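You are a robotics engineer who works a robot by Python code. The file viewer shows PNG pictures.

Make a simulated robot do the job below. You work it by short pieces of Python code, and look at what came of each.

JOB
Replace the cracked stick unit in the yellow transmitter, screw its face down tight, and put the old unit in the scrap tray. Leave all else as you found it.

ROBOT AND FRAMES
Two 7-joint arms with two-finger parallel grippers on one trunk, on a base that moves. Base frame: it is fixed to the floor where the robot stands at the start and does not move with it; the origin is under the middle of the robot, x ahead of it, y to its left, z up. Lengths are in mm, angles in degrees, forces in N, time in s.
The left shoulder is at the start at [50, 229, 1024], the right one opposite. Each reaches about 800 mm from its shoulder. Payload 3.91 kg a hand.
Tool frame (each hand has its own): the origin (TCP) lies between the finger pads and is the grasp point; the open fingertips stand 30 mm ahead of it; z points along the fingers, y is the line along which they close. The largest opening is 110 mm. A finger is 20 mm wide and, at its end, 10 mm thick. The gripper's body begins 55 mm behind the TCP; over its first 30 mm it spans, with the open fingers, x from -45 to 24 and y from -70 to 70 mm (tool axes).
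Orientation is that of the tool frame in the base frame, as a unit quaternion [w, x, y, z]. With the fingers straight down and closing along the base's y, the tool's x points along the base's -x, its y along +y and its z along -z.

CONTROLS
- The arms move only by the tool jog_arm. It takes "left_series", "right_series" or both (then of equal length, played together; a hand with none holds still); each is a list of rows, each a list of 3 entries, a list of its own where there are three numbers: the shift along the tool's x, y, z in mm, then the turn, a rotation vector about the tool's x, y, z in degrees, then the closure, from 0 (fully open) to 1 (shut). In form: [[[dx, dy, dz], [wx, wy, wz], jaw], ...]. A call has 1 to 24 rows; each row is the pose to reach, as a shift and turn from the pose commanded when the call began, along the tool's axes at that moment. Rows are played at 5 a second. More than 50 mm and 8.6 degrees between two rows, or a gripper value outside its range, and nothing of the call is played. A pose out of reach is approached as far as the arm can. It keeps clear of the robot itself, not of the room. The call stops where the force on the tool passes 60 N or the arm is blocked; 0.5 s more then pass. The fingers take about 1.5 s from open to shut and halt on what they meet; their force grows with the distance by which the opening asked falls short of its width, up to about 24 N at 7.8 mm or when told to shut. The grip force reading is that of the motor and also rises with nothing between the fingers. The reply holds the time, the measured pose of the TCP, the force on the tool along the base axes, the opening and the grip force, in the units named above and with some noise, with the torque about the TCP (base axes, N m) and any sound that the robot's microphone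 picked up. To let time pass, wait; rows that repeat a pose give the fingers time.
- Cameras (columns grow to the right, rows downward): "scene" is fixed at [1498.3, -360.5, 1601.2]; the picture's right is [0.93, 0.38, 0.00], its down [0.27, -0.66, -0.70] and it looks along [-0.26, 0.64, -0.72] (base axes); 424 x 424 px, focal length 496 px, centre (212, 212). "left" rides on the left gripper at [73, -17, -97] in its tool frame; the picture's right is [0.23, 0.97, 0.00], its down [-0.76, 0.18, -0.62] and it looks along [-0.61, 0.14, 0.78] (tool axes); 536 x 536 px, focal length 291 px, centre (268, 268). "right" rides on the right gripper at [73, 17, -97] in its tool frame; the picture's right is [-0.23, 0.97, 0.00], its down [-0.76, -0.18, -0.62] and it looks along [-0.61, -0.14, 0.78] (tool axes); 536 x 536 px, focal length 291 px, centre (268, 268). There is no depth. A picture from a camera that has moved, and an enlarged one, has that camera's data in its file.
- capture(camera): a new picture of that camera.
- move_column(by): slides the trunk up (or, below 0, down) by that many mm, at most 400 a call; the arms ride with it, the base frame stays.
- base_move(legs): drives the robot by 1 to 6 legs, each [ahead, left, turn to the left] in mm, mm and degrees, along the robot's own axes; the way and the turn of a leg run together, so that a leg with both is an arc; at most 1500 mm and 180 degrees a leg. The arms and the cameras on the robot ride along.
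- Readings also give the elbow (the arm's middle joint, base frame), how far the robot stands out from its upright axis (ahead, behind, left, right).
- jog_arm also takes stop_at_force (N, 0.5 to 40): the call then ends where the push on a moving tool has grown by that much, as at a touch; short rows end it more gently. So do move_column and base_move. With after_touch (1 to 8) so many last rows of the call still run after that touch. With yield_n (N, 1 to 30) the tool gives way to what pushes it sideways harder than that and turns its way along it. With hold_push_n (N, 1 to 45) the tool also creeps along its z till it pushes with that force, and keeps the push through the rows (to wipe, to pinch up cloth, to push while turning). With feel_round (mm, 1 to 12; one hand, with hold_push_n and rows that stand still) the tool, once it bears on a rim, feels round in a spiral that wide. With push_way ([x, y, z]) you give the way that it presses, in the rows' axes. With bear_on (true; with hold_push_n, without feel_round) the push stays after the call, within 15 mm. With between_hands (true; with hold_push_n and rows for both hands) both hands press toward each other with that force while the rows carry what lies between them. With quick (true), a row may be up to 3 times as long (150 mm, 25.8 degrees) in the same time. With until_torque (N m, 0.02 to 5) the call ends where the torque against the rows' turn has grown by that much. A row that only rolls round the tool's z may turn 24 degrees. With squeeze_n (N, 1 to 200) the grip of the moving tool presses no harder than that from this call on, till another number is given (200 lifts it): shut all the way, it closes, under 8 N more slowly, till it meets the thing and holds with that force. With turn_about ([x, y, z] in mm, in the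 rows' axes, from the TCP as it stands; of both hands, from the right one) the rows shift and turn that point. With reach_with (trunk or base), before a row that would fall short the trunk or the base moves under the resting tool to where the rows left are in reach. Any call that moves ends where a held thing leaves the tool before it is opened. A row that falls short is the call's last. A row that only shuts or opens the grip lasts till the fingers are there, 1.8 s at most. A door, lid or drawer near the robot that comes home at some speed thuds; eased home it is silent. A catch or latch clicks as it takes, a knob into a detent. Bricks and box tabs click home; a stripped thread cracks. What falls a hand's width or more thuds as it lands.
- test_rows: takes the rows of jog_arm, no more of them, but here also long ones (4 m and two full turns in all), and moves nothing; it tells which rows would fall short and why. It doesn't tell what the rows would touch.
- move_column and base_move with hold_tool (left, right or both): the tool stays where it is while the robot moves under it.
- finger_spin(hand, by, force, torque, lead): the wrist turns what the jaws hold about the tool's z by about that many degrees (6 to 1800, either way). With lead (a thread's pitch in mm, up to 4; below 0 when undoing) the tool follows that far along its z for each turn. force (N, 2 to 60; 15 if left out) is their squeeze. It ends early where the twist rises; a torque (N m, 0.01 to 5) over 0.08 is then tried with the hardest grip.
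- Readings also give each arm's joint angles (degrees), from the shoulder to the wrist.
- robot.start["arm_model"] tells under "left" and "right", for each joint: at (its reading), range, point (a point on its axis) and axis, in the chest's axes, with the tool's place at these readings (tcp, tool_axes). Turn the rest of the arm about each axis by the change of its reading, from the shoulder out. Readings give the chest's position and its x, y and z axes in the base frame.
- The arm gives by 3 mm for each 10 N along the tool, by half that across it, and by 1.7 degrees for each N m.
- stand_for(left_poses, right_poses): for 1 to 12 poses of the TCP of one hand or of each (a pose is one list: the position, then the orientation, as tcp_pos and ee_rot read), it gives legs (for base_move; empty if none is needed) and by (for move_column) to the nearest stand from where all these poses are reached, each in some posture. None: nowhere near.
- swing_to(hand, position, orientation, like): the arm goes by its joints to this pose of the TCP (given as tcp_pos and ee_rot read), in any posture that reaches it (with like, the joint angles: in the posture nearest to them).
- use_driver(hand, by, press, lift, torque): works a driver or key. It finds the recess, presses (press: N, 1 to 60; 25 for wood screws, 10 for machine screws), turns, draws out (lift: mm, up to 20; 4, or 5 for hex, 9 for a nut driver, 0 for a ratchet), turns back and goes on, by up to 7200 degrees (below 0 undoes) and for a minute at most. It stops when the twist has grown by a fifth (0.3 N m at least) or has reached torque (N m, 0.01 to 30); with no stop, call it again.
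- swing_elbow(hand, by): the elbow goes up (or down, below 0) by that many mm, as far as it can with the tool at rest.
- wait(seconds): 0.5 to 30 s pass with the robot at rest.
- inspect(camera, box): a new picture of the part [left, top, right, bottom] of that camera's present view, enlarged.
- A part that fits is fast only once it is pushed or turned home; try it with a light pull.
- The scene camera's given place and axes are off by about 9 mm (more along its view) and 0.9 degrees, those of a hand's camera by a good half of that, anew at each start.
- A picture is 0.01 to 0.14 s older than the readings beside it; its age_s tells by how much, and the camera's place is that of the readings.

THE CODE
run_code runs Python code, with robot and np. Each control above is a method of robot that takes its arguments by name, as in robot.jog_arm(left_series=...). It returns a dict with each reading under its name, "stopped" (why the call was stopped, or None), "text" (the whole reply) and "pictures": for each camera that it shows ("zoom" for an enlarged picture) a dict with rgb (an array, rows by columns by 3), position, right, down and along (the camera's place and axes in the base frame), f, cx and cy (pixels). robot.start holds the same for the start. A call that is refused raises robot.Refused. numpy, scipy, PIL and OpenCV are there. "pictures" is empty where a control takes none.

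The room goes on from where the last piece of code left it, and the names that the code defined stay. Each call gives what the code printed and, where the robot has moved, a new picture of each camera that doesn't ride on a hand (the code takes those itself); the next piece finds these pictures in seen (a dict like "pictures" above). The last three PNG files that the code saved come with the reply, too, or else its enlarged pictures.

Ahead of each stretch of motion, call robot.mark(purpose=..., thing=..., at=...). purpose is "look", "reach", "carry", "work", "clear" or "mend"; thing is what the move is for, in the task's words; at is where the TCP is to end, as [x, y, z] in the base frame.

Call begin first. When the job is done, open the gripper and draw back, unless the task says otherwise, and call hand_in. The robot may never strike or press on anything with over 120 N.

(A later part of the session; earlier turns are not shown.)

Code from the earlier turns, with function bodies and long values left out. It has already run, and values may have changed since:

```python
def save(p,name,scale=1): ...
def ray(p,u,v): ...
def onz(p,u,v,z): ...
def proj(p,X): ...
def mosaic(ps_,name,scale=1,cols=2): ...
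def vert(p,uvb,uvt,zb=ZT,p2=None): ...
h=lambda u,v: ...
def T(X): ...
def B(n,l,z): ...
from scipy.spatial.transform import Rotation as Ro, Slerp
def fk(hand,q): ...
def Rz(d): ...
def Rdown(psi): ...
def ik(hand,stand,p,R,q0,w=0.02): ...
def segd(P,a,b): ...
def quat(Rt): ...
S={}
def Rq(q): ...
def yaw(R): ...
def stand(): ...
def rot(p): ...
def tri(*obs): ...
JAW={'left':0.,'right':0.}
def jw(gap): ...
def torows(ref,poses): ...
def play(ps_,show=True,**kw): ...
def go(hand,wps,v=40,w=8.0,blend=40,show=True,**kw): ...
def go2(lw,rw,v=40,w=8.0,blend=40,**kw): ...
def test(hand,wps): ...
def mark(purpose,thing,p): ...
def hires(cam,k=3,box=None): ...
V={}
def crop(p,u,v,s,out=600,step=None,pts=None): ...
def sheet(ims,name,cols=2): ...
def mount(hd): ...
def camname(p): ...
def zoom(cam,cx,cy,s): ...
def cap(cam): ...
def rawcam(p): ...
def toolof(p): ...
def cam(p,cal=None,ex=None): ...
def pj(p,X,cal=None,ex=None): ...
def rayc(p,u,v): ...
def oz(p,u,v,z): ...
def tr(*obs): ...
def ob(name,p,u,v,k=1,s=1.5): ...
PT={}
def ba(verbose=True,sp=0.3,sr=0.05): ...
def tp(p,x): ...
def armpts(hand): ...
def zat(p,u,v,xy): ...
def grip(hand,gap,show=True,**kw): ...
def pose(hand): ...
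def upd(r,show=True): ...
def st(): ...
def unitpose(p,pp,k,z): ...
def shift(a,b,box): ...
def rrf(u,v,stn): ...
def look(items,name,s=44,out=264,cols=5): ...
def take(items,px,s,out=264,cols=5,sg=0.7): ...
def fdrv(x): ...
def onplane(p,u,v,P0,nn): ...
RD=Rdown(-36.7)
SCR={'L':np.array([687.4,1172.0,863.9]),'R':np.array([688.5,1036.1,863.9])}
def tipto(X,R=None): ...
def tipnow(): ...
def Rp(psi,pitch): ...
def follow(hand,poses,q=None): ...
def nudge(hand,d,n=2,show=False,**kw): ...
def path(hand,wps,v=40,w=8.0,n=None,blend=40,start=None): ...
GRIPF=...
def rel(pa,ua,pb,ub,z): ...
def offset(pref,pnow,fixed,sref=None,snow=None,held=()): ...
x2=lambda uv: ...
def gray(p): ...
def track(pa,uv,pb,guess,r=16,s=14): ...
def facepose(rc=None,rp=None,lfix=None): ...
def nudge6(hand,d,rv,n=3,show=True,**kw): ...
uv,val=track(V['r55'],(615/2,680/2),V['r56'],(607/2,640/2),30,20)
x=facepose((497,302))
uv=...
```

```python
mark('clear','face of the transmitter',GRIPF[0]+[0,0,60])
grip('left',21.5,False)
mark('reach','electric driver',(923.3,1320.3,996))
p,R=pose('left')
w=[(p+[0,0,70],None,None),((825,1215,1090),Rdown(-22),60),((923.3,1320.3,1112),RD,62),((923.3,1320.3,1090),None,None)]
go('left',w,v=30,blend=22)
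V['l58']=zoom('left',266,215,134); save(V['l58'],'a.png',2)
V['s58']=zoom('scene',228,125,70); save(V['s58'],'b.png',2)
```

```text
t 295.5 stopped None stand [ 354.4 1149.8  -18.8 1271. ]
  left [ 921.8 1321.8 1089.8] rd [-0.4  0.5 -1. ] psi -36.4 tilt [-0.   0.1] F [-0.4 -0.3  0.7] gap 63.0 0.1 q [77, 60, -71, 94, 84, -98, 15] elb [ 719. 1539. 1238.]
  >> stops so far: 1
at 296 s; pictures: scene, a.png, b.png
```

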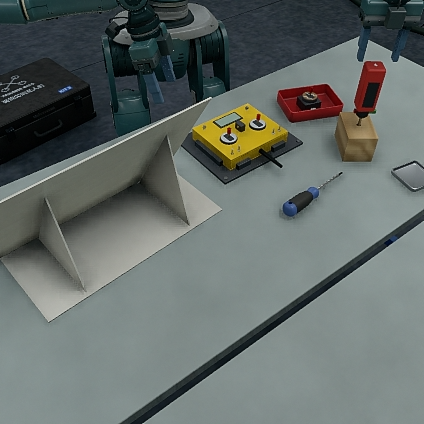

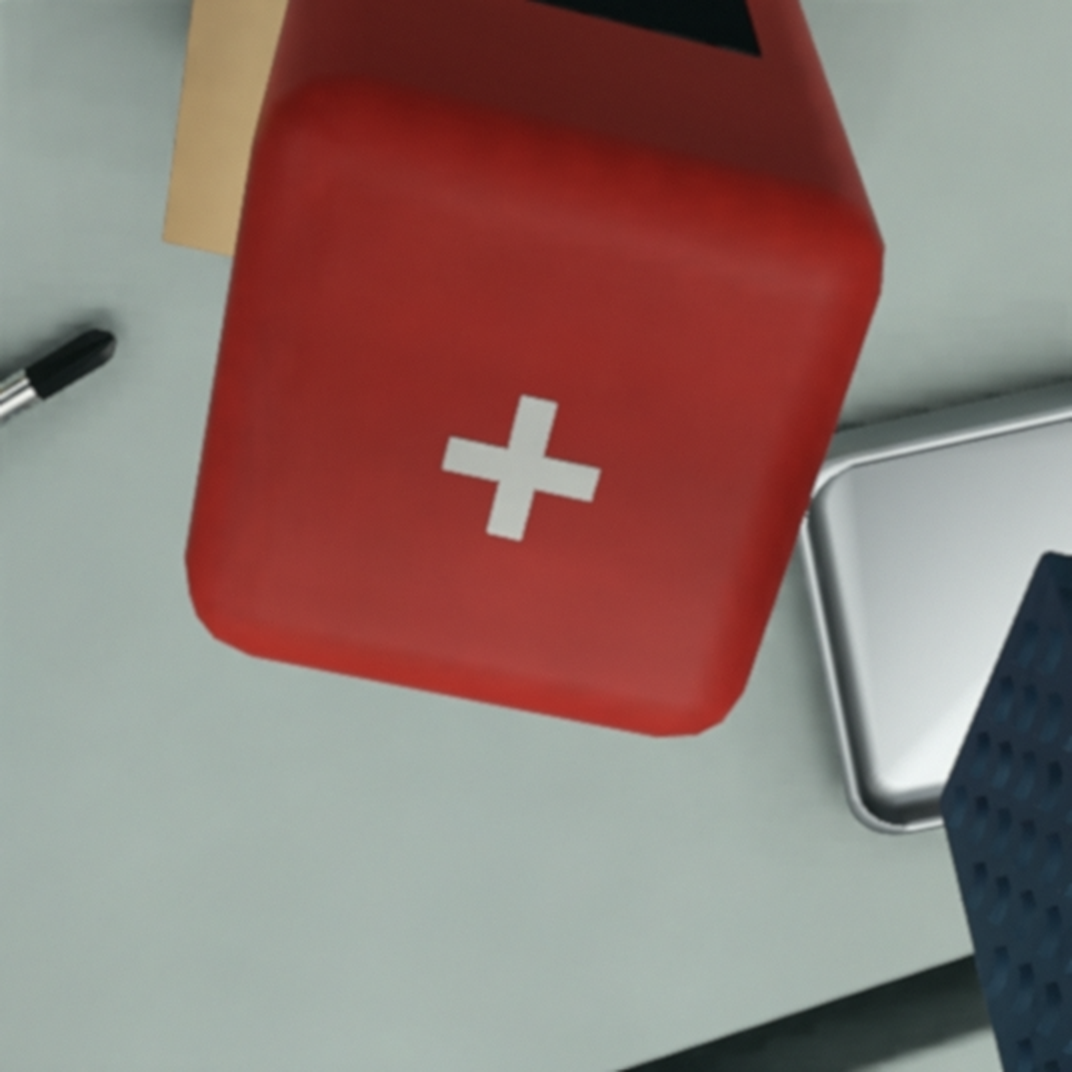

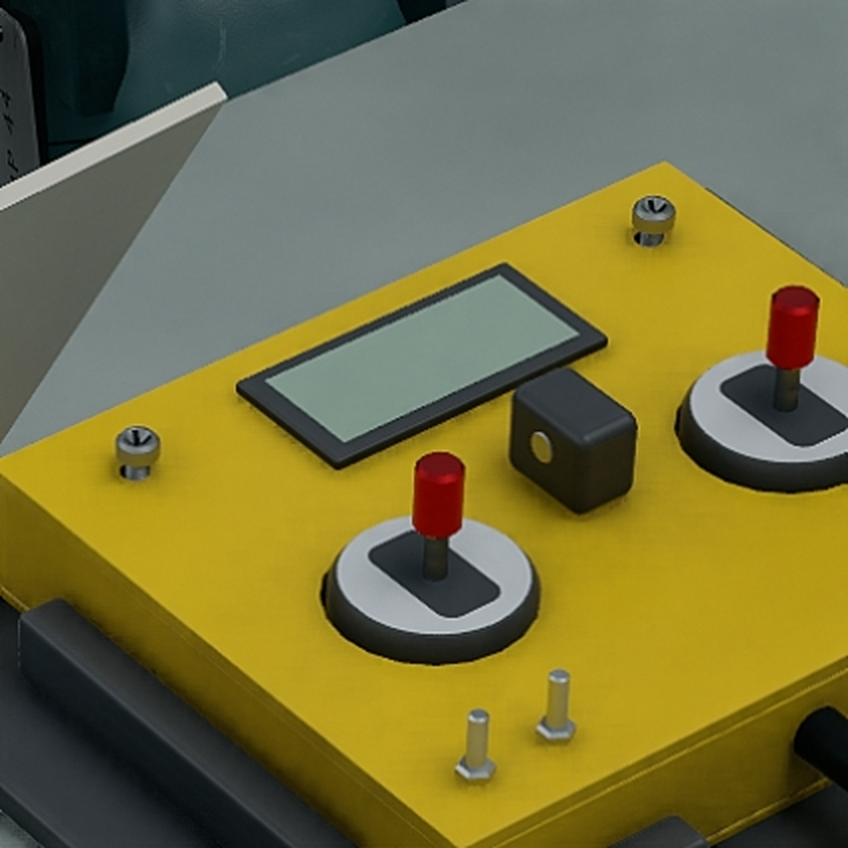

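```python
pp=oz(V['l58'],521/2,469/2,1045); e1,e2=oz(V['l58'],255/2,657/2,1044),oz(V['l58'],655/2,736/2,1044); ya=np.degrees(np.arctan2(*(e2-e1)[1::-1]))-90; print(pp,ya)
go('left',[((pp[0],pp[1],1065),Rdown(ya),None),((pp[0],pp[1],996),None,54)],v=22,blend=8)
if not S['stopped'] and abs(S['left_force'][2])<3:
    grip('left',0); GRIPD=pose('left'); V['l59z']=zoom('left',266,190,134); print(shift(V['l15z'],V['l59z'],(150,150,420,500)))
C=np.array([790,1110,1012.]); psi=45; Rr=Rp(psi,68); tc=C+Rr[:,1]*44-Rr@[0,-15,-4]-[0,0,2]
rw=[(tc+Rr[:,1]*10-Rr[:,2]*80,Rp(psi-2,58),0),(tc,Rr,None)]
print(follow('right',path('right',rw,v=30,blend=25))); test('right',rw)
p,R=pose('left'); lw=[(p+[0,0,100],None,None),(C+[0,0,69],Rdown(psi),None)]
print(follow('left',path('left',lw,v=30,blend=25))[:2]); test('left',lw)
save(cap('left'),'a.png')
```

```text
[ 922.  1323.1 1045. ] -36.513155943290926
t 297.2 stopped None stand [ 354.4 1149.8  -18.8 1271. ]
  left [ 923.2 1322.3  995.9] rd [-2.  -0.7 -1.9] psi -36.5 tilt [ 0.1 -0. ] F [-0.6  0.4 -0.4] gap 54.7 0.1 q [67, 59, -74, 92, 78, -86, 14] elb [ 717. 1538. 1206.]
  >> stops so far: 1
t 298.3 stopped None stand [ 354.4 1149.8  -18.8 1271. ]
  left [ 923.1 1322.1  995.7] rd [-2.  -0.7 -1.9] psi -36.5 tilt [ 0.1 -0.1] F [0.4 0.1 0.1] gap 42.0 23.8 q [67, 59, -74, 92, 78, -86, 14] elb [ 717. 1538. 1206.]
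  >> left_mean force: [-0.25, -0.2, 0.22]
  >> stops so far: 1
(1, -3, 0.98)
(array([  36.2,   19.8,  -73.7,  112.5, -164. ,   37.1, -153.4]), np.float64(0.010357936083534892), array([[ 348.7,  977.8, 1271. ],
       [ 327.9,  916.9, 1271. ],
       [ 366.7,  870.4, 1200.4],
       [ 471. ,  776.4, 1033.7],
       [ 529.5,  855. , 1038.4],
       [ 626.3, 1029.7, 1079.6],
       [ 662.4, 1065.8, 1059.1]]))
every row is in reach
(array([  74.8,   31.6,  -71.7,  106.8,   80.3, -103.3,  135.9]), np.float64(0.0019542614436258697))
every row is in reach
at 298 s; pictures: scene, a.png
```

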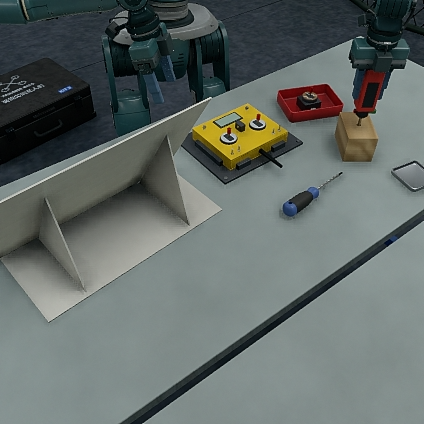

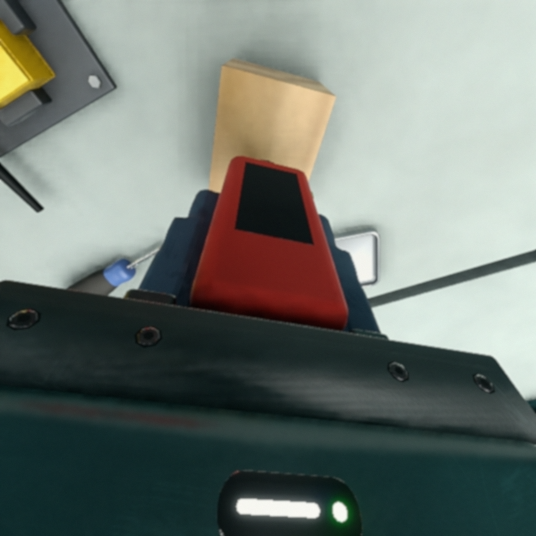

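```python
SHOW=['left','right']
mark('reach','direction bar of the driver',tc)
lp=path('left',lw,v=30,blend=25); rp=path('right',rw,v=28,blend=25)
k=len(lp)+3; t,R=pose('right')
rp=[(t,R,JAW['right'])]*(k-len(rp))+rp; lp=lp+[lp[-1]]*3; print(k,len(rp))
play({'left':lp,'right':rp})
V['r60']=cap('right'); V['l60']=cap('left'); mosaic([V['r60'],V['l60']],'a.png',1.3)
tl,Rl=pose('left'); t,R=pose('right'); be=tl+Rl@[0,31.5,69]; d=R.T@(be-t); print('bar end in right tool',d)
```

```text
19 19
t 302.4 stopped None stand [ 355.1 1149.9  -18.8 1273.2]
  left [ 789.5 1112.3 1082. ] rd [-1.5 -1.2 -0.7] psi 44.8 tilt [-0.  -0.1] F [-0.1  0.4 -3. ] gap 42.0 24.5 q [76, 32, -74, 108, 82, -102, 136] elb [ 777. 1408. 1217.]
  right [ 750.2 1155.4 1007.7] rd [ 1.6 -0.  -0.9] psi 45.3 tilt [37.7 37.5] F [-0.1 -0.2  0.9] gap 0.0 18.0 q [35, 20, -73, 112, -164, 37, -155] elb [ 470.  776. 1031.]
  >> stops so far: 1
bar end in right tool [ -3.9 -26.9  -4.5]
at 302 s; pictures: scene, a.png
```

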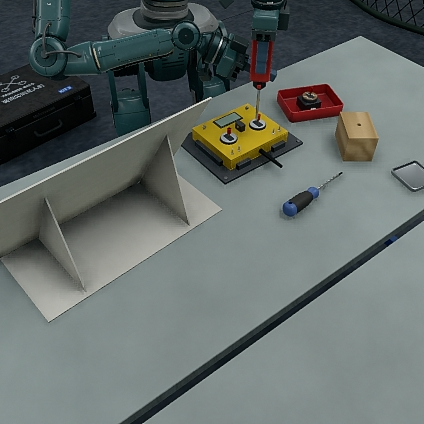

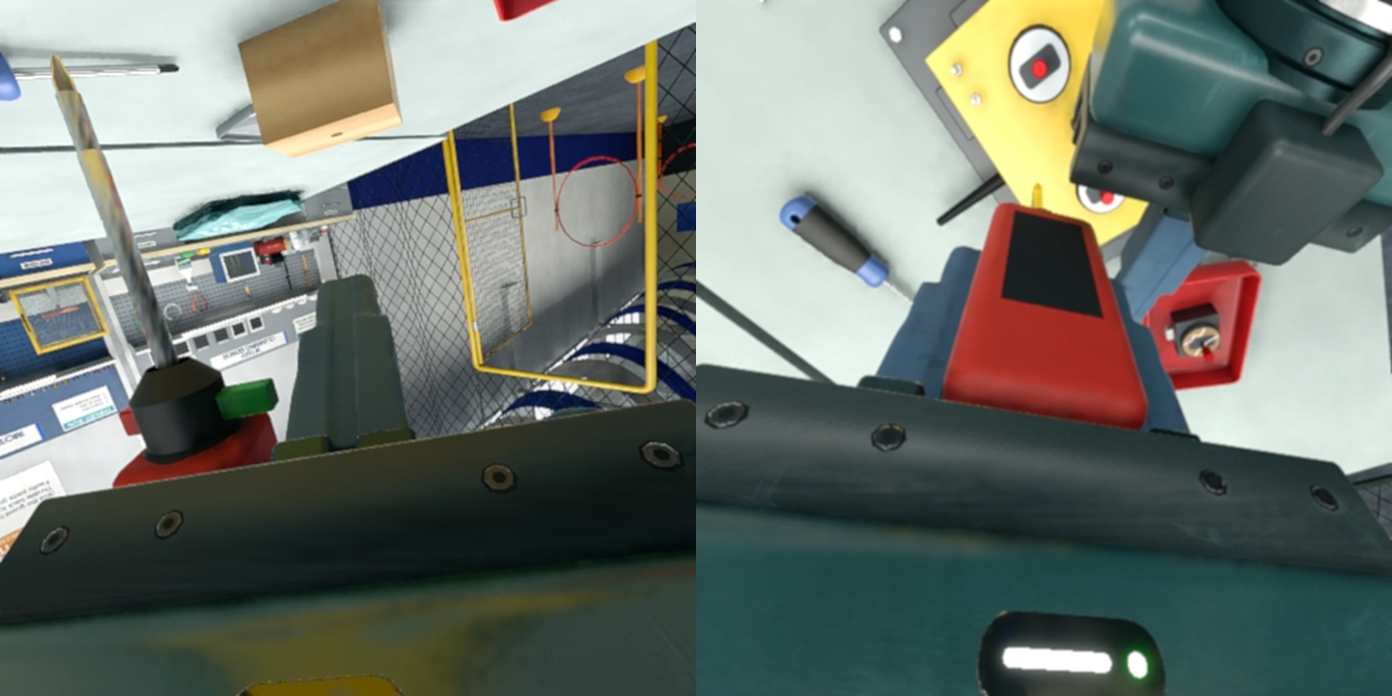

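```python
g=float(-d[1]-15); dx=float(d[0]+2); dz=0.
mark('work','push the direction bar to tighten',t+R@[dx,-g-11,0])
rows=[[[dx*0.6,-g*0.4,0],[0,0,0],1],[[dx,-g+2,0],[0,0,0],1]]+[[[dx,-g-k,0],[0,0,0],1] for k in (1,4,7,9.5,11.2)]+[[[dx,-g-5,0],[0,0,0],1],[[dx,-g+8,0],[0,0,0],1]]
upd(robot.jog_arm(right_series=rows,stop_at_force=9,after_touch=2))
V['r61']=cap('right'); save(V['r61'],'a.png',1.2)
V['l61']=zoom('left',266,150,90); print(shift(V['l16'],V['l61'],(100,320,480,500))); save(V['l61'],'b.png',2)
V['s61']=zoom('scene',258,105,70); save(V['s61'],'c.png',2)
```

```text
t 305.0 stopped None stand [ 355.1 1149.8  -18.8 1273.1]
  left [ 789.5 1112.4 1082.1] rd [-1.5 -1.3 -0.6] psi 44.8 tilt [-0.  -0.1] F [-0.5 -0.4 -3.7] gap 42.0 24.0 q [76, 32, -74, 108, 82, -102, 136] elb [ 777. 1408. 1217.]
  right [ 752.9 1151.6 1009.4] rd [ 1.   1.2 -0.6] psi 45.1 tilt [37.6 37.5] F [ 0.1 -0.  -0.9] gap 0.0 17.9 q [36, 20, -73, 112, -163, 37, -154] elb [ 473.  775. 1033.]
  >> heard: click
  >> stops so far: 1
(-1, -4, 0.98)
at 305 s; pictures: scene, a.png, b.png, c.png
```

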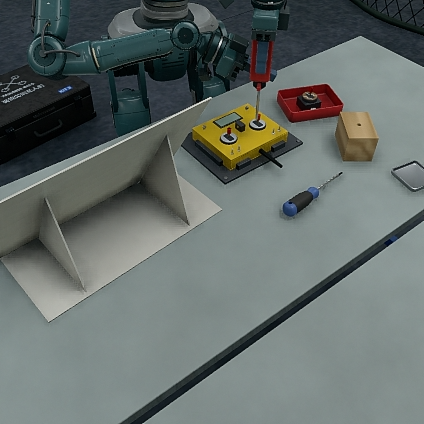

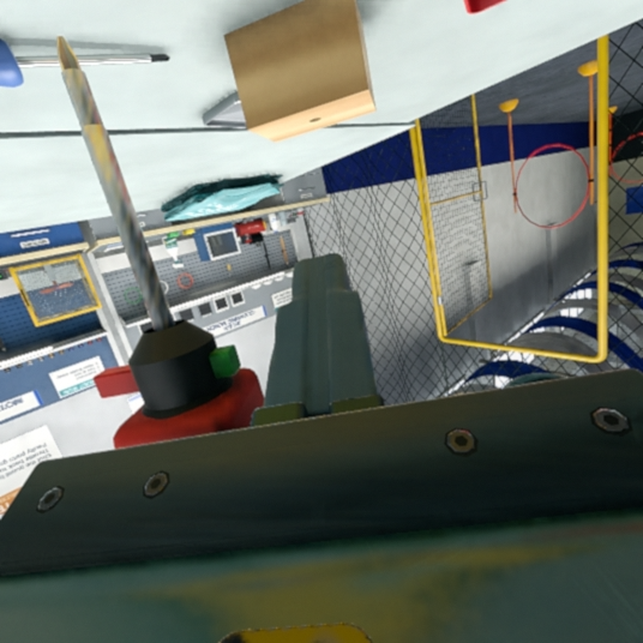

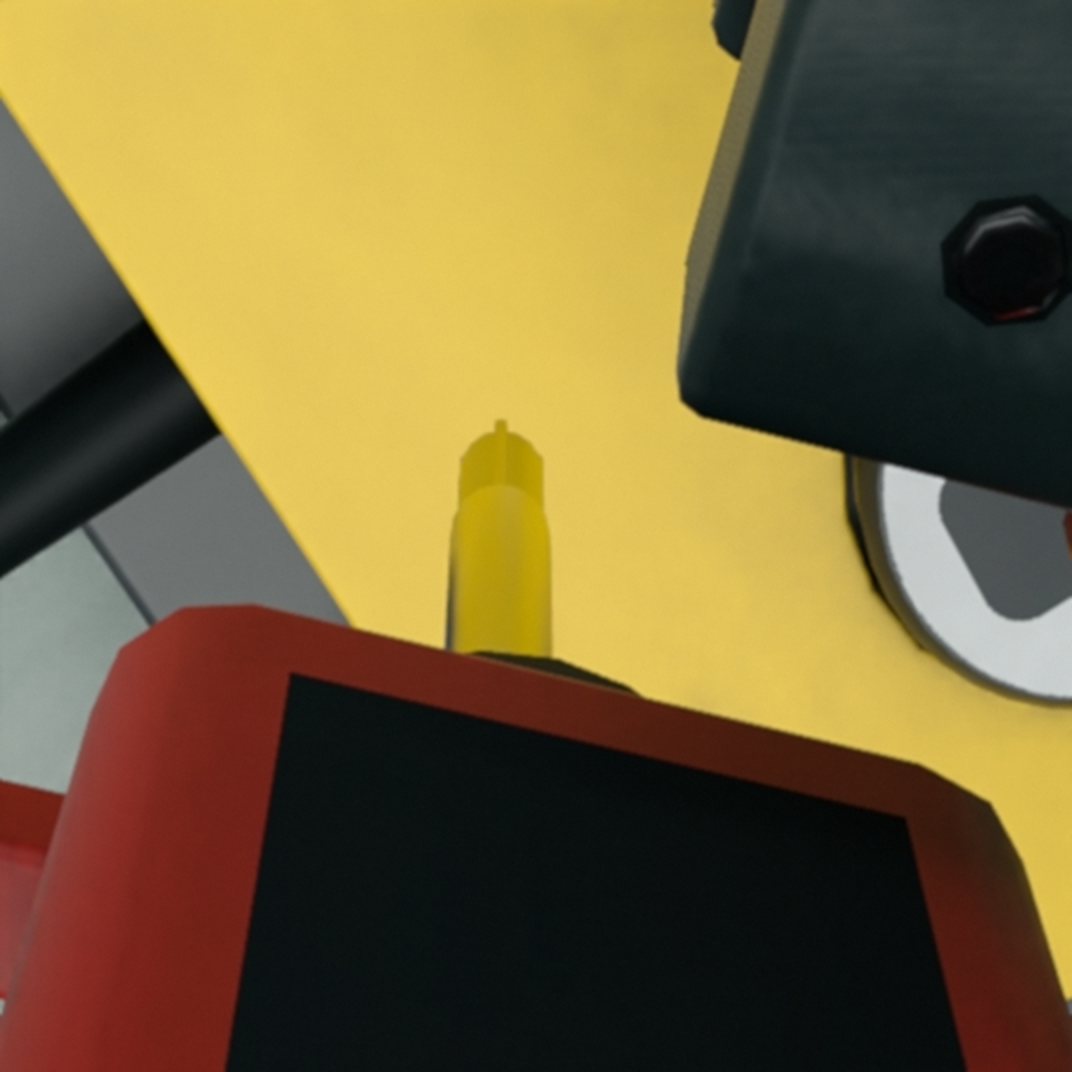

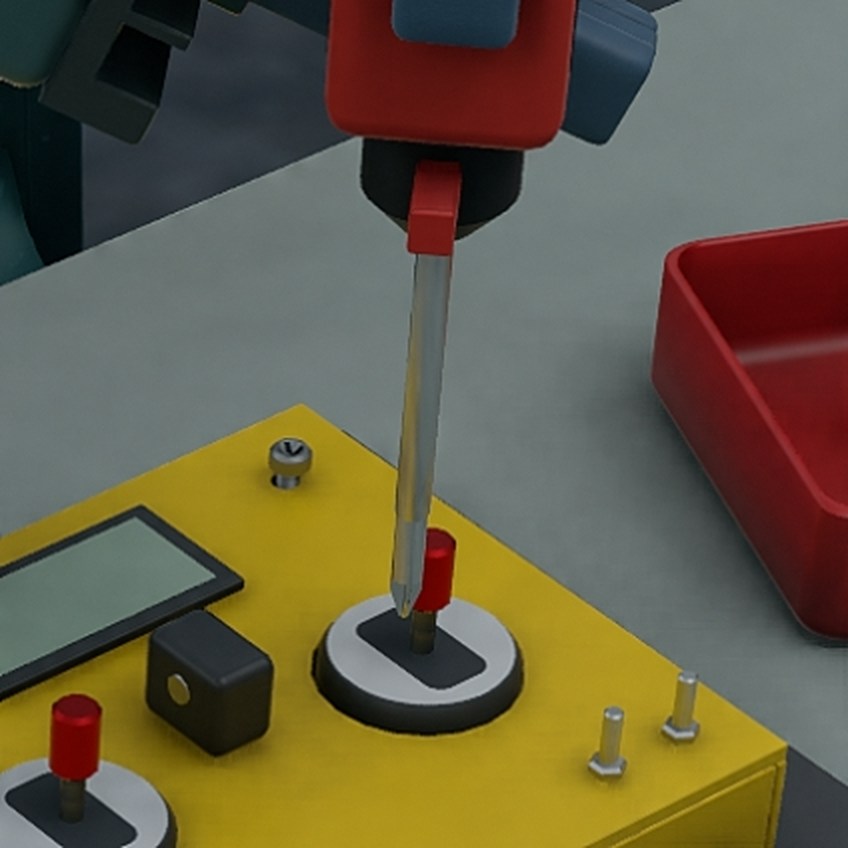

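```python
t,R=pose('left'); r2=R.T@(oz(V['l61'],502/2,470/2,t[2]-163.8)-t); print(r2, R.T@(tr((V['s61'],405/2,584/2),(V['l61'],502/2,470/2))[0]-t))
TIP=np.array([r2[0]-0.05,r2[1],172.]); LEAN=Ro.from_euler('y',0.4,degrees=True).as_matrix()
RA=Rdown(-10)@LEAN; print((RA@np.array([-0.007,0,1]))[:2]*57)
UPS={'R':np.array([688.5,1036.2,868.3]),'L':np.array([687.3,1172.3,868.3])}
mark('work','screw down the right screw',tipto(SCR['R'],RA))
t,R=pose('right'); p,Rl=pose('left'); REST=np.array([610,885,1000.])
rw=[(t+R[:,1]*6-R[:,2]*85,Rp(44,56),None),(REST,Rp(38,12),110)]
test('right',rw)
rp=path('right',rw,v=30,blend=25)
lp=path('left',[(tipto(UPS['R']+[0,0,42],RA),RA,None),(tipto(UPS['R']+[0,0,9],RA),None,None)],v=16,blend=8)
k=len(lp)+8; lp=[(p,Rl,1.)]*8+lp; rp=rp+[rp[-1]]*(k-len(rp)); print(k,len(rp))
play({'left':lp,'right':rp}); print(tipnow()-UPS['R'])
V['l62']=zoom('left',266,150,90); V['s62']=zoom('scene',225,105,70)
save(V['l62'],'a.png',1.5); save(V['s62'],'b.png',2); save(cap('right'),'c.png')
```

```text
[ -0.8   0.1 163.8] [ -0.1  -0.1 164.4]
[ 0. -0.]
every row is in reach
20 20
t 309.3 stopped None stand [ 355.1 1149.8  -18.8 1273.6]
  left [ 688.4 1035.3 1049.7] rd [-0.9 -1.1 -1.4] psi -9.8 tilt [-0.2  0.2] F [-0.3  0.7 -3.3] gap 42.0 23.8 q [78, 16, -85, 110, 80, -96, 102] elb [ 781. 1318. 1212.]
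  right [610.4 884.9 999.4] rd [ 1.5  0.8 -0.8] psi 38.1 tilt [9.4 7.5] F [-0.7 -0.9  0.7] gap 110.0 0.1 q [53, 58, -71, 135, -115, 82, -164] elb [ 390.  630. 1168.]
  >> stops so far: 1
[ 0.  -0.3  9.4]
at 309 s; pictures: scene, a.png, b.png, c.png
```

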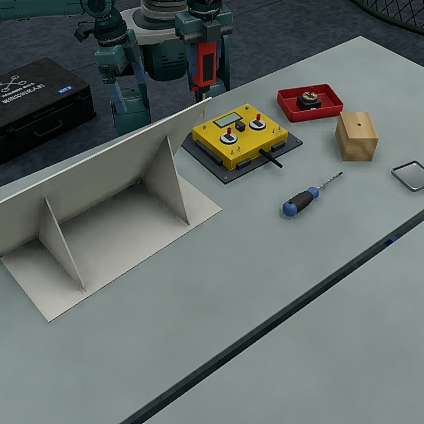

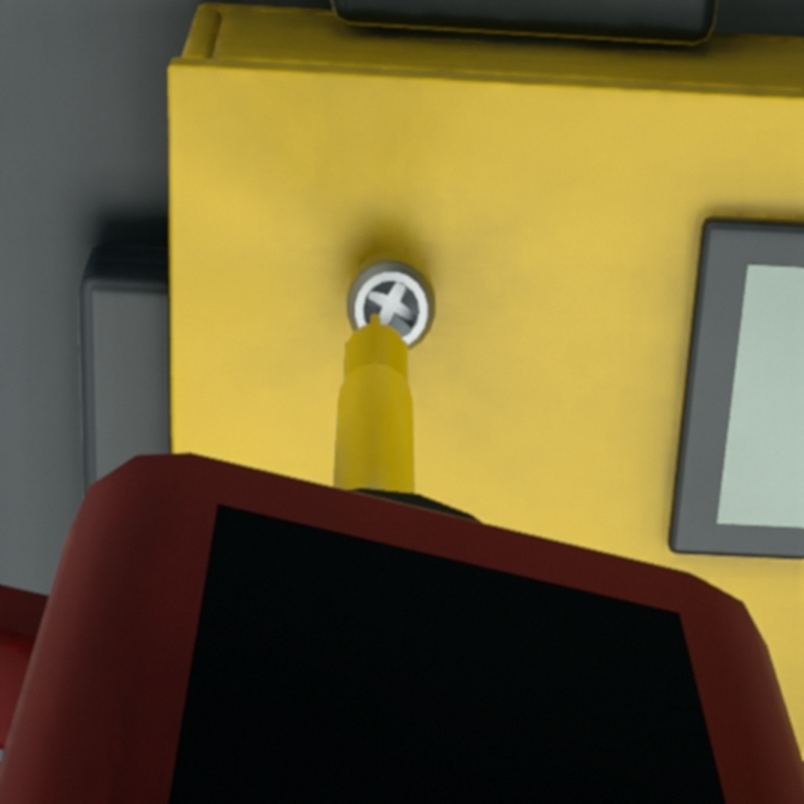

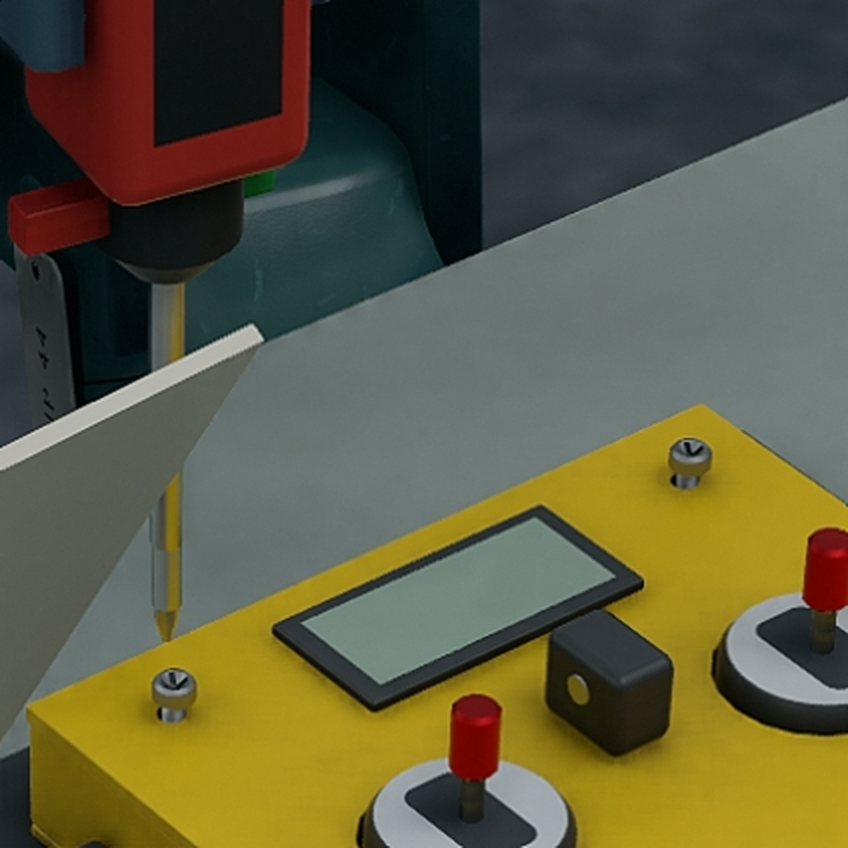

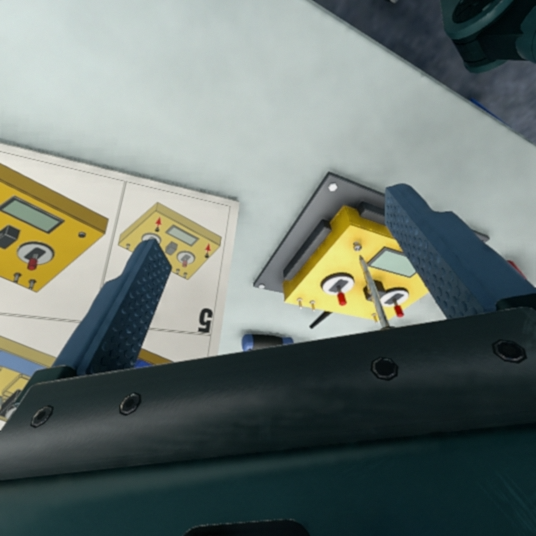

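```python
SHOW=['left']
sc=tr((V['l62'],391/1.5,308/1.5),(V['s62'],174/2,679/2)); rg=tr((V['l62'],376.5/1.5,352.5/1.5),(V['s62'],167/2,607/2)); print(sc,rg)
d=sc[0]-rg[0]; print(d, oz(V['l62'],391/1.5,308/1.5,868.3)-tipnow())
nudge('left',[d[0]*.8,d[1]*.8,-4],3); 
V['l63']=zoom('left',266,150,90); V['s63']=zoom('scene',225,105,70); V['r63']=zoom('right',357,250,60)
sheet([crop(V['l63'],255,225,120,480),crop(V['s63'],86,325,80,480),crop(V['r63'],268,268,240,480)],'a.png',3)
```

```text
(array([ 688.7, 1036.9,  867.7]), array([0.6, 0.6])) (array([ 688.3, 1035.4,  885.5]), array([0.6, 0.6]))
[  0.5   1.5 -17.8] [ 0.4  1.4 -9.4]
at 310 s; pictures: scene, a.png
```

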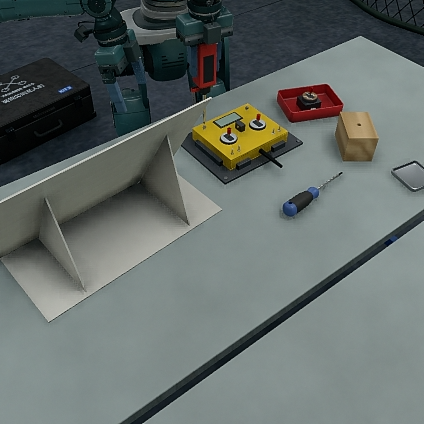

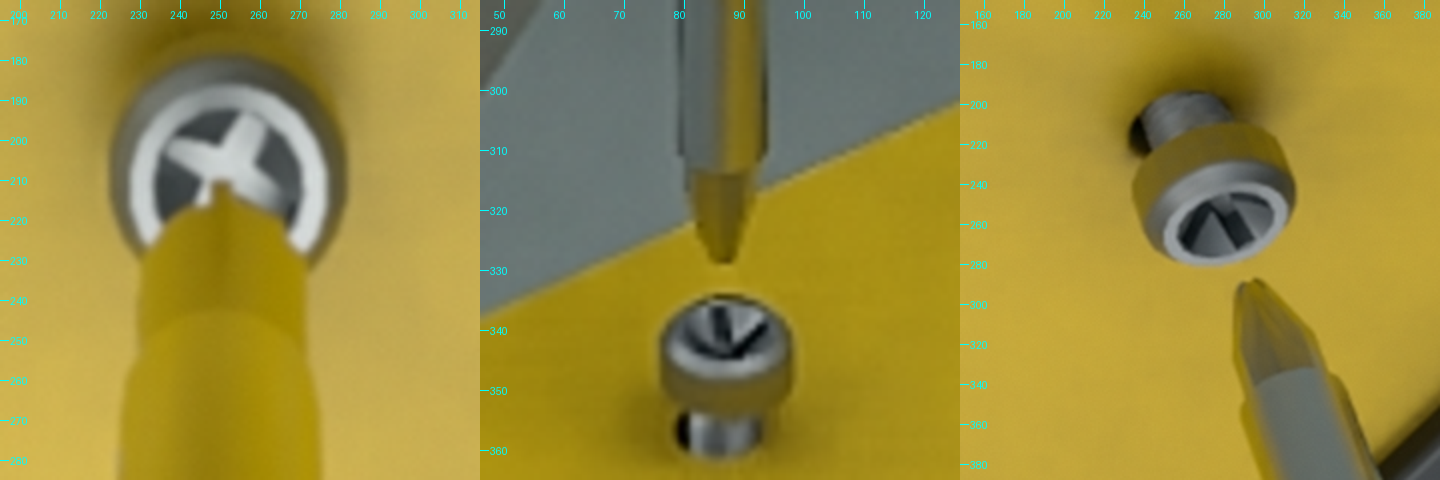

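```python
print(oz(V['l63'],252,211,868.3)-tipnow())
r=upd(robot.use_driver(hand='left',by=3600,press=12,lift=4)); print(tipnow()-SCR['R'])
V['l64']=zoom('left',266,150,90); V['s64']=zoom('scene',225,105,70); V['r64']=zoom('right',357,250,60)
sheet([crop(V['s23'],86,340,60,480),crop(V['s64'],86,340,60,480),crop(V['r64'],268,240,240,480)],'a.png',3)
```

```text
[-0.2  0.1 -3.7]
t 332.4 stopped the twist has grown stand [ 355.2 1149.8  -18.8 1273.5]
  left [ 688.8 1036.7 1032.3] rd [-0.3  1.  -1.9] psi -8.4 tilt [-0.4 -0.3] F [-0.6  0.5 -7.5] gap 42.0 23.5 q [76, 17, -86, 110, 78, -95, 102] elb [ 776. 1324. 1202.]
  >> heard: click
  >> stops so far: 1
  >> turned: 0.0
[-0.  -0.5 -3.6]
at 332 s; pictures: scene, a.png
```

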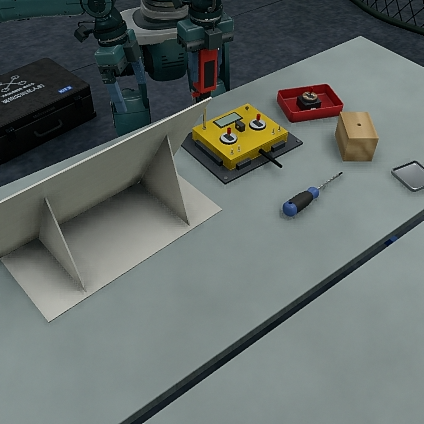

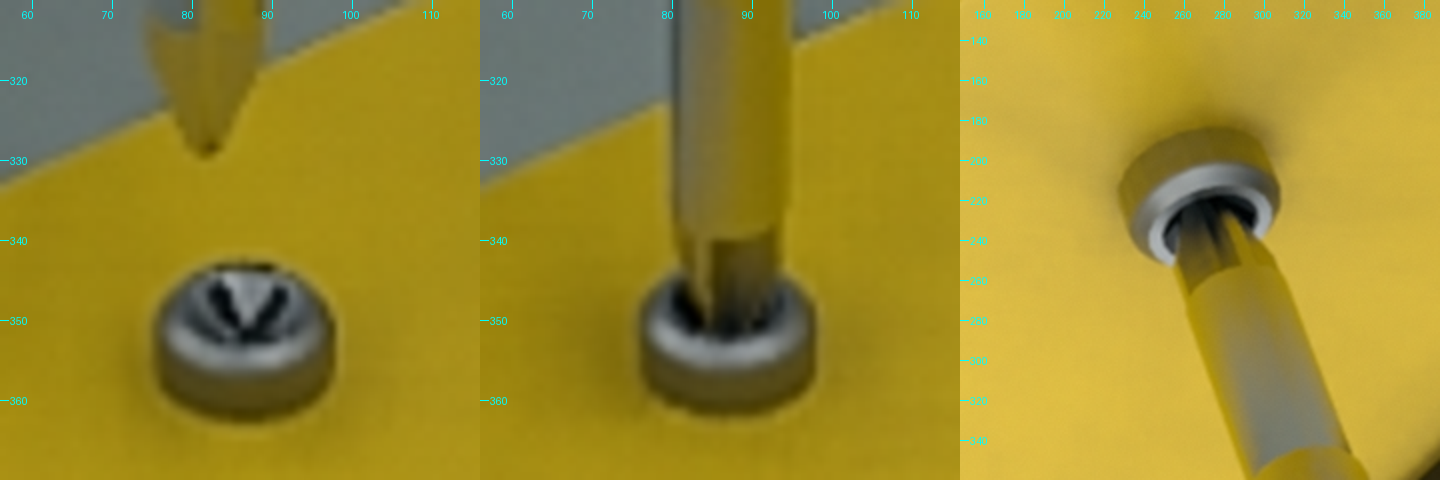

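```python
RB=Rdown(-28)@LEAN
mark('work','screw down the left screw',tipto(SCR['L'],RB))
p,R=pose('left')
go('left',[(p+[0,0,30],None,None),(tipto(UPS['L']+[0,0,24],RB),RB,None),(tipto(UPS['L']+[0,0,10],RB),None,None)],v=20,blend=9); print(tipnow()-UPS['L'])
V['l65']=zoom('left',266,150,90); V['s65']=zoom('scene',225,105,70); V['r65']=zoom('right',357,250,60)
save(V['l65'],'a.png',1.5); save(V['s65'],'b.png',2)
sheet([crop(V['s23'],86,350,40,480),crop(V['s65'],86,350,40,480),crop(V['r65'],268,220,160,480)],'c.png',3)
```

```text
t 334.9 stopped None stand [ 355.2 1149.6  -18.8 1273.6]
  left [ 687.6 1173.7 1052.8] rd [-0.2 -0.3 -0.5] psi -27.9 tilt [-0.3  0. ] F [ 0.1 -0.8 -4. ] gap 42.0 24.4 q [75, 43, -82, 133, 81, -96, 80] elb [ 760. 1463. 1212.]
  >> stops so far: 1
[ 0.3  1.1 12.5]
at 335 s; pictures: scene, a.png, b.png, c.png
```

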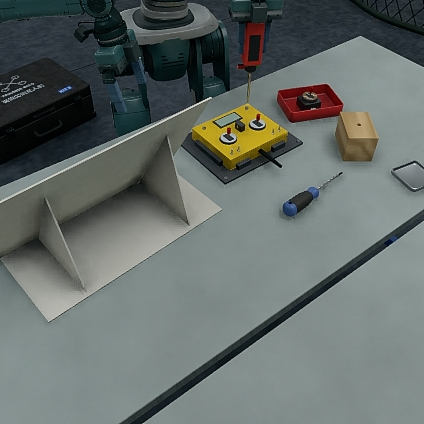

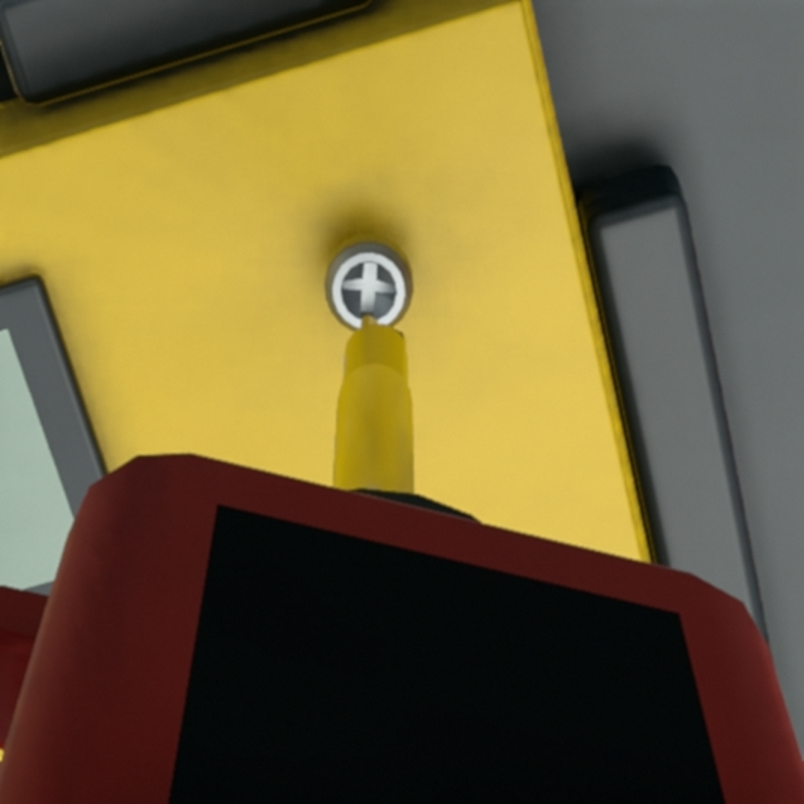

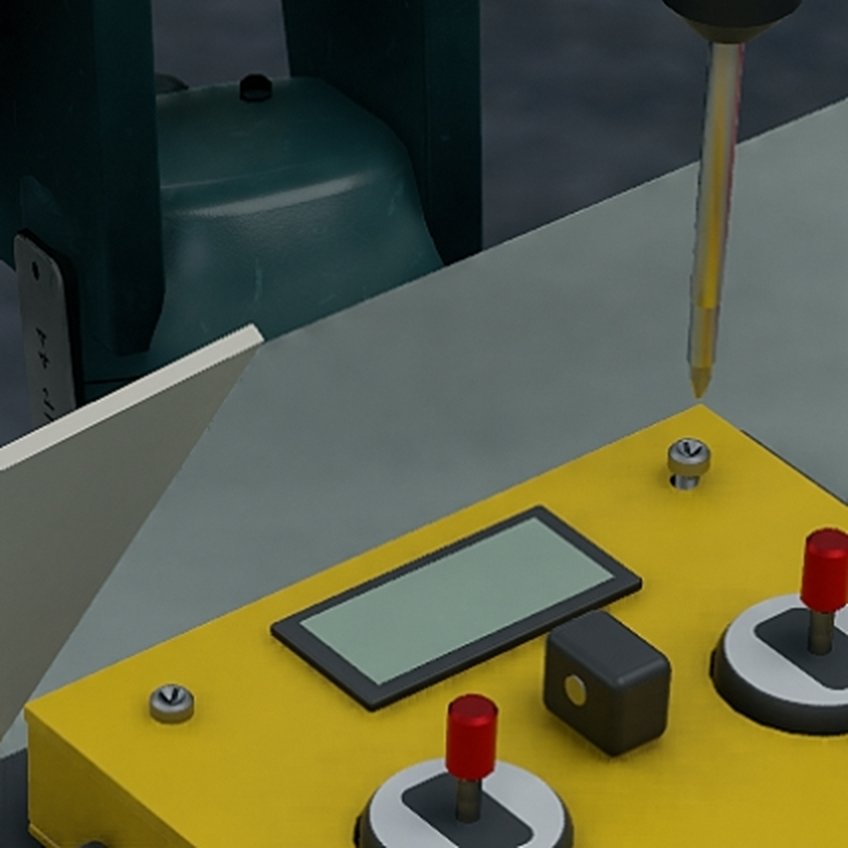

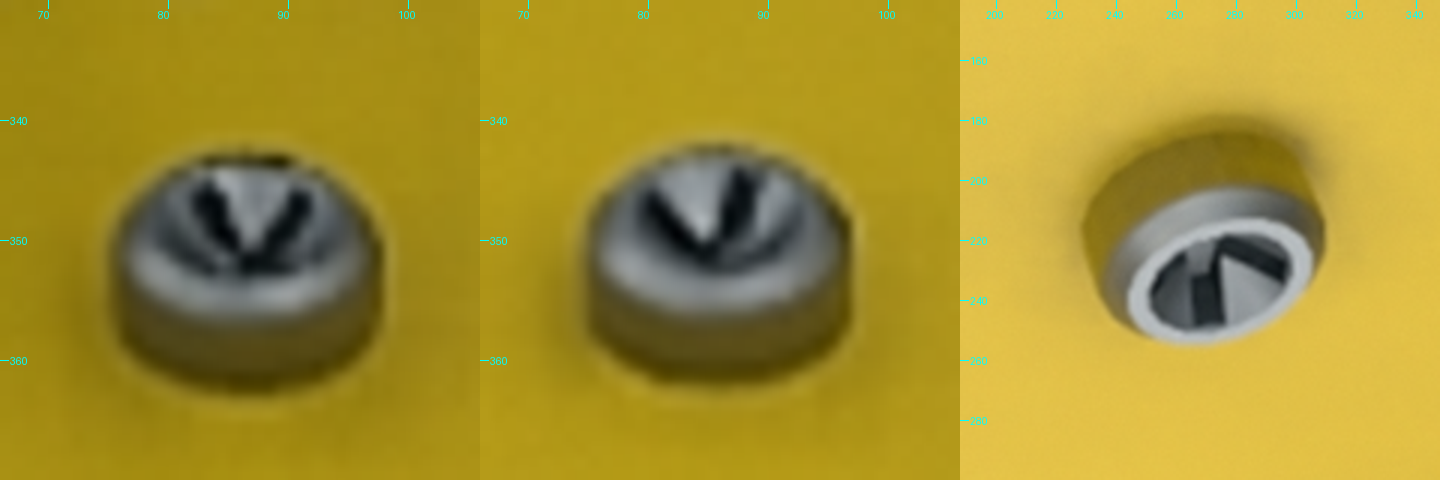

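```python
sc=tr((V['l65'],369/1.5,290/1.5),(V['s65'],689/2,448/2)); rg=tr((V['l65'],375.5/1.5,352.5/1.5),(V['s65'],702/2,365/2)); d=sc[0]-rg[0]; print(sc,rg,d,oz(V['l65'],369/1.5,290/1.5,868.3)-tipnow())
nudge('left',[d[0]*.8,d[1]*.8,d[2]+8.2+5.5],3); 
V['l66']=zoom('left',266,150,90); V['s66']=zoom('scene',225,105,70)
sheet([crop(V['l66'],255,225,120,480),crop(V['s66'],345,212,80,480)],'a.png',2)
```

```text
(array([ 687. , 1172.5,  867.4]), array([0.1, 0.1])) (array([ 687.8, 1173.3,  887.9]), array([0., 0.])) [ -0.8  -0.8 -20.6] [ -0.7  -0.8 -12.5]
at 336 s; pictures: scene, a.png
```

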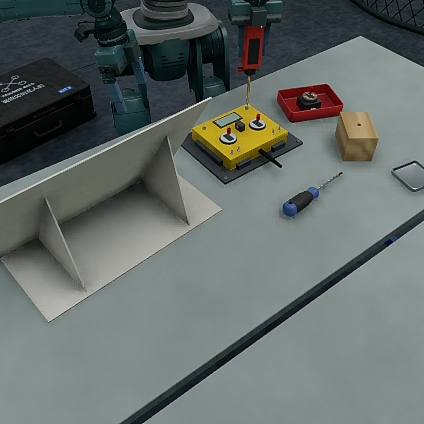

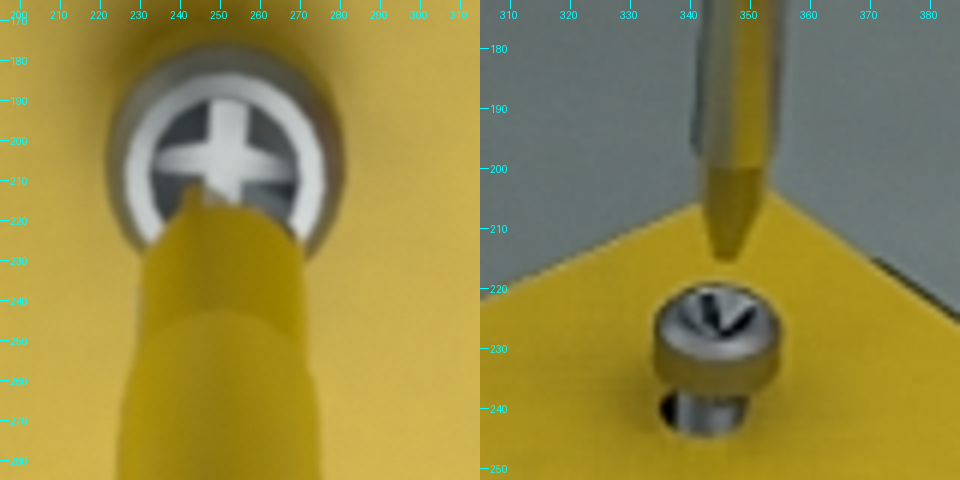

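```python
print(oz(V['l66'],251.5,208.5,868.3)-tipnow())
r=upd(robot.use_driver(hand='left',by=3600,press=12,lift=4)); print(tipnow()-SCR['L'])
V['l67']=zoom('left',266,150,90); V['s67']=zoom('scene',250,95,70)
sheet([crop(V['s17'],194,290,60,480),crop(V['s67'],194,290,60,480),crop(V['l67'],255,225,120,480)],'a.png',3)
```

```text
[-0.6  0.2 -3.2]
t 355.8 stopped the twist has grown stand [ 355.2 1149.9  -18.8 1273.5]
  left [ 689.  1172.3 1032.3] rd [-1.9 -0.8 -0.6] psi -26.3 tilt [-0.6  0.2] F [-0.2 -0.5 -5.9] gap 42.0 23.3 q [72, 43, -83, 132, 77, -95, 80] elb [ 756. 1464. 1201.]
  >> heard: click
  >> stops so far: 1
  >> turned: 0.0
[ 0.6  0.6 -3.6]
at 356 s; pictures: scene, a.png
```

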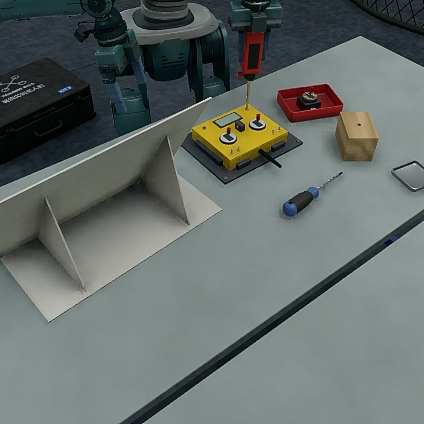

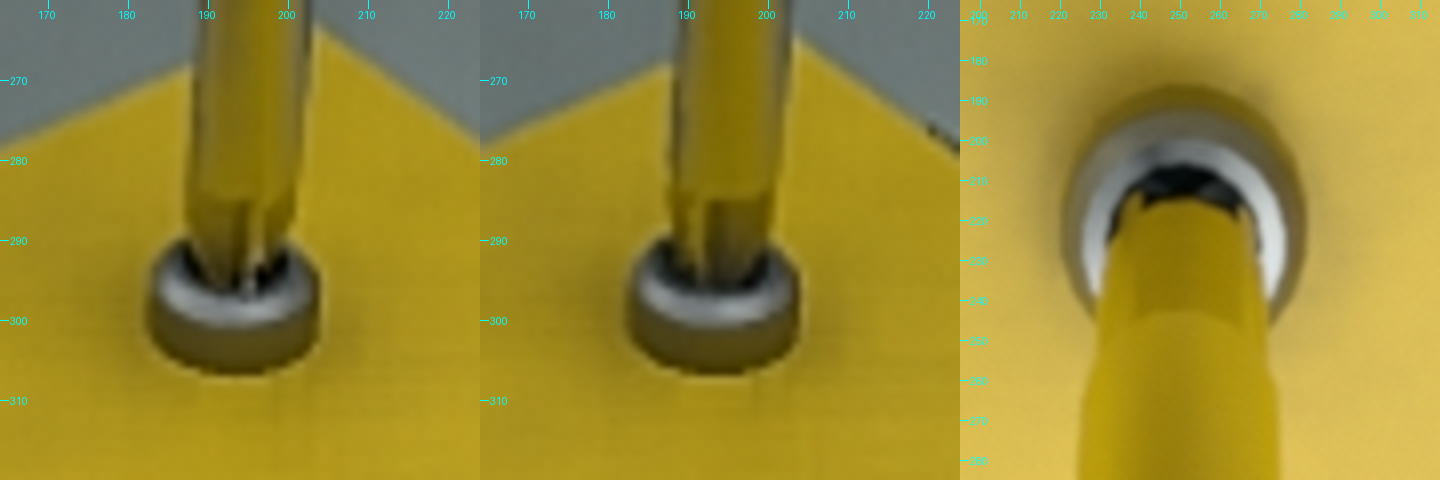

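```python
RC=RD@LEAN; HOLE=PT['hole'].copy()
mark('carry','electric driver back to its block',GRIPD[0])
p,R=pose('left')
go('left',[(p+[0,0,60],None,None),(tipto(HOLE+[0,0,34],RC),RC,None),(tipto(HOLE+[0,0,9],RC),None,None)],v=28,blend=22); print(tipnow()-HOLE)
V['l68']=zoom('left',266,150,90); save(V['l68'],'a.png',1.5)
V['s68']=hires('scene',2,(180,80,120)); save(V['s68'],'b.png',1.4)
```

```text
t 359.3 stopped None stand [ 355.5 1149.5  -18.8 1271.3]
  left [ 923.2 1319.6 1069.7] rd [-0.8 -0.1  0.1] psi -36.9 tilt [-0.4  0.5] F [-0.  -0.4 -3.5] gap 42.0 24.0 q [78, 59, -76, 93, 84, -95, 14] elb [ 721. 1539. 1241.]
  >> stops so far: 1
[-1.4  0.1  9.4]
at 359 s; pictures: scene, a.png, b.png
```

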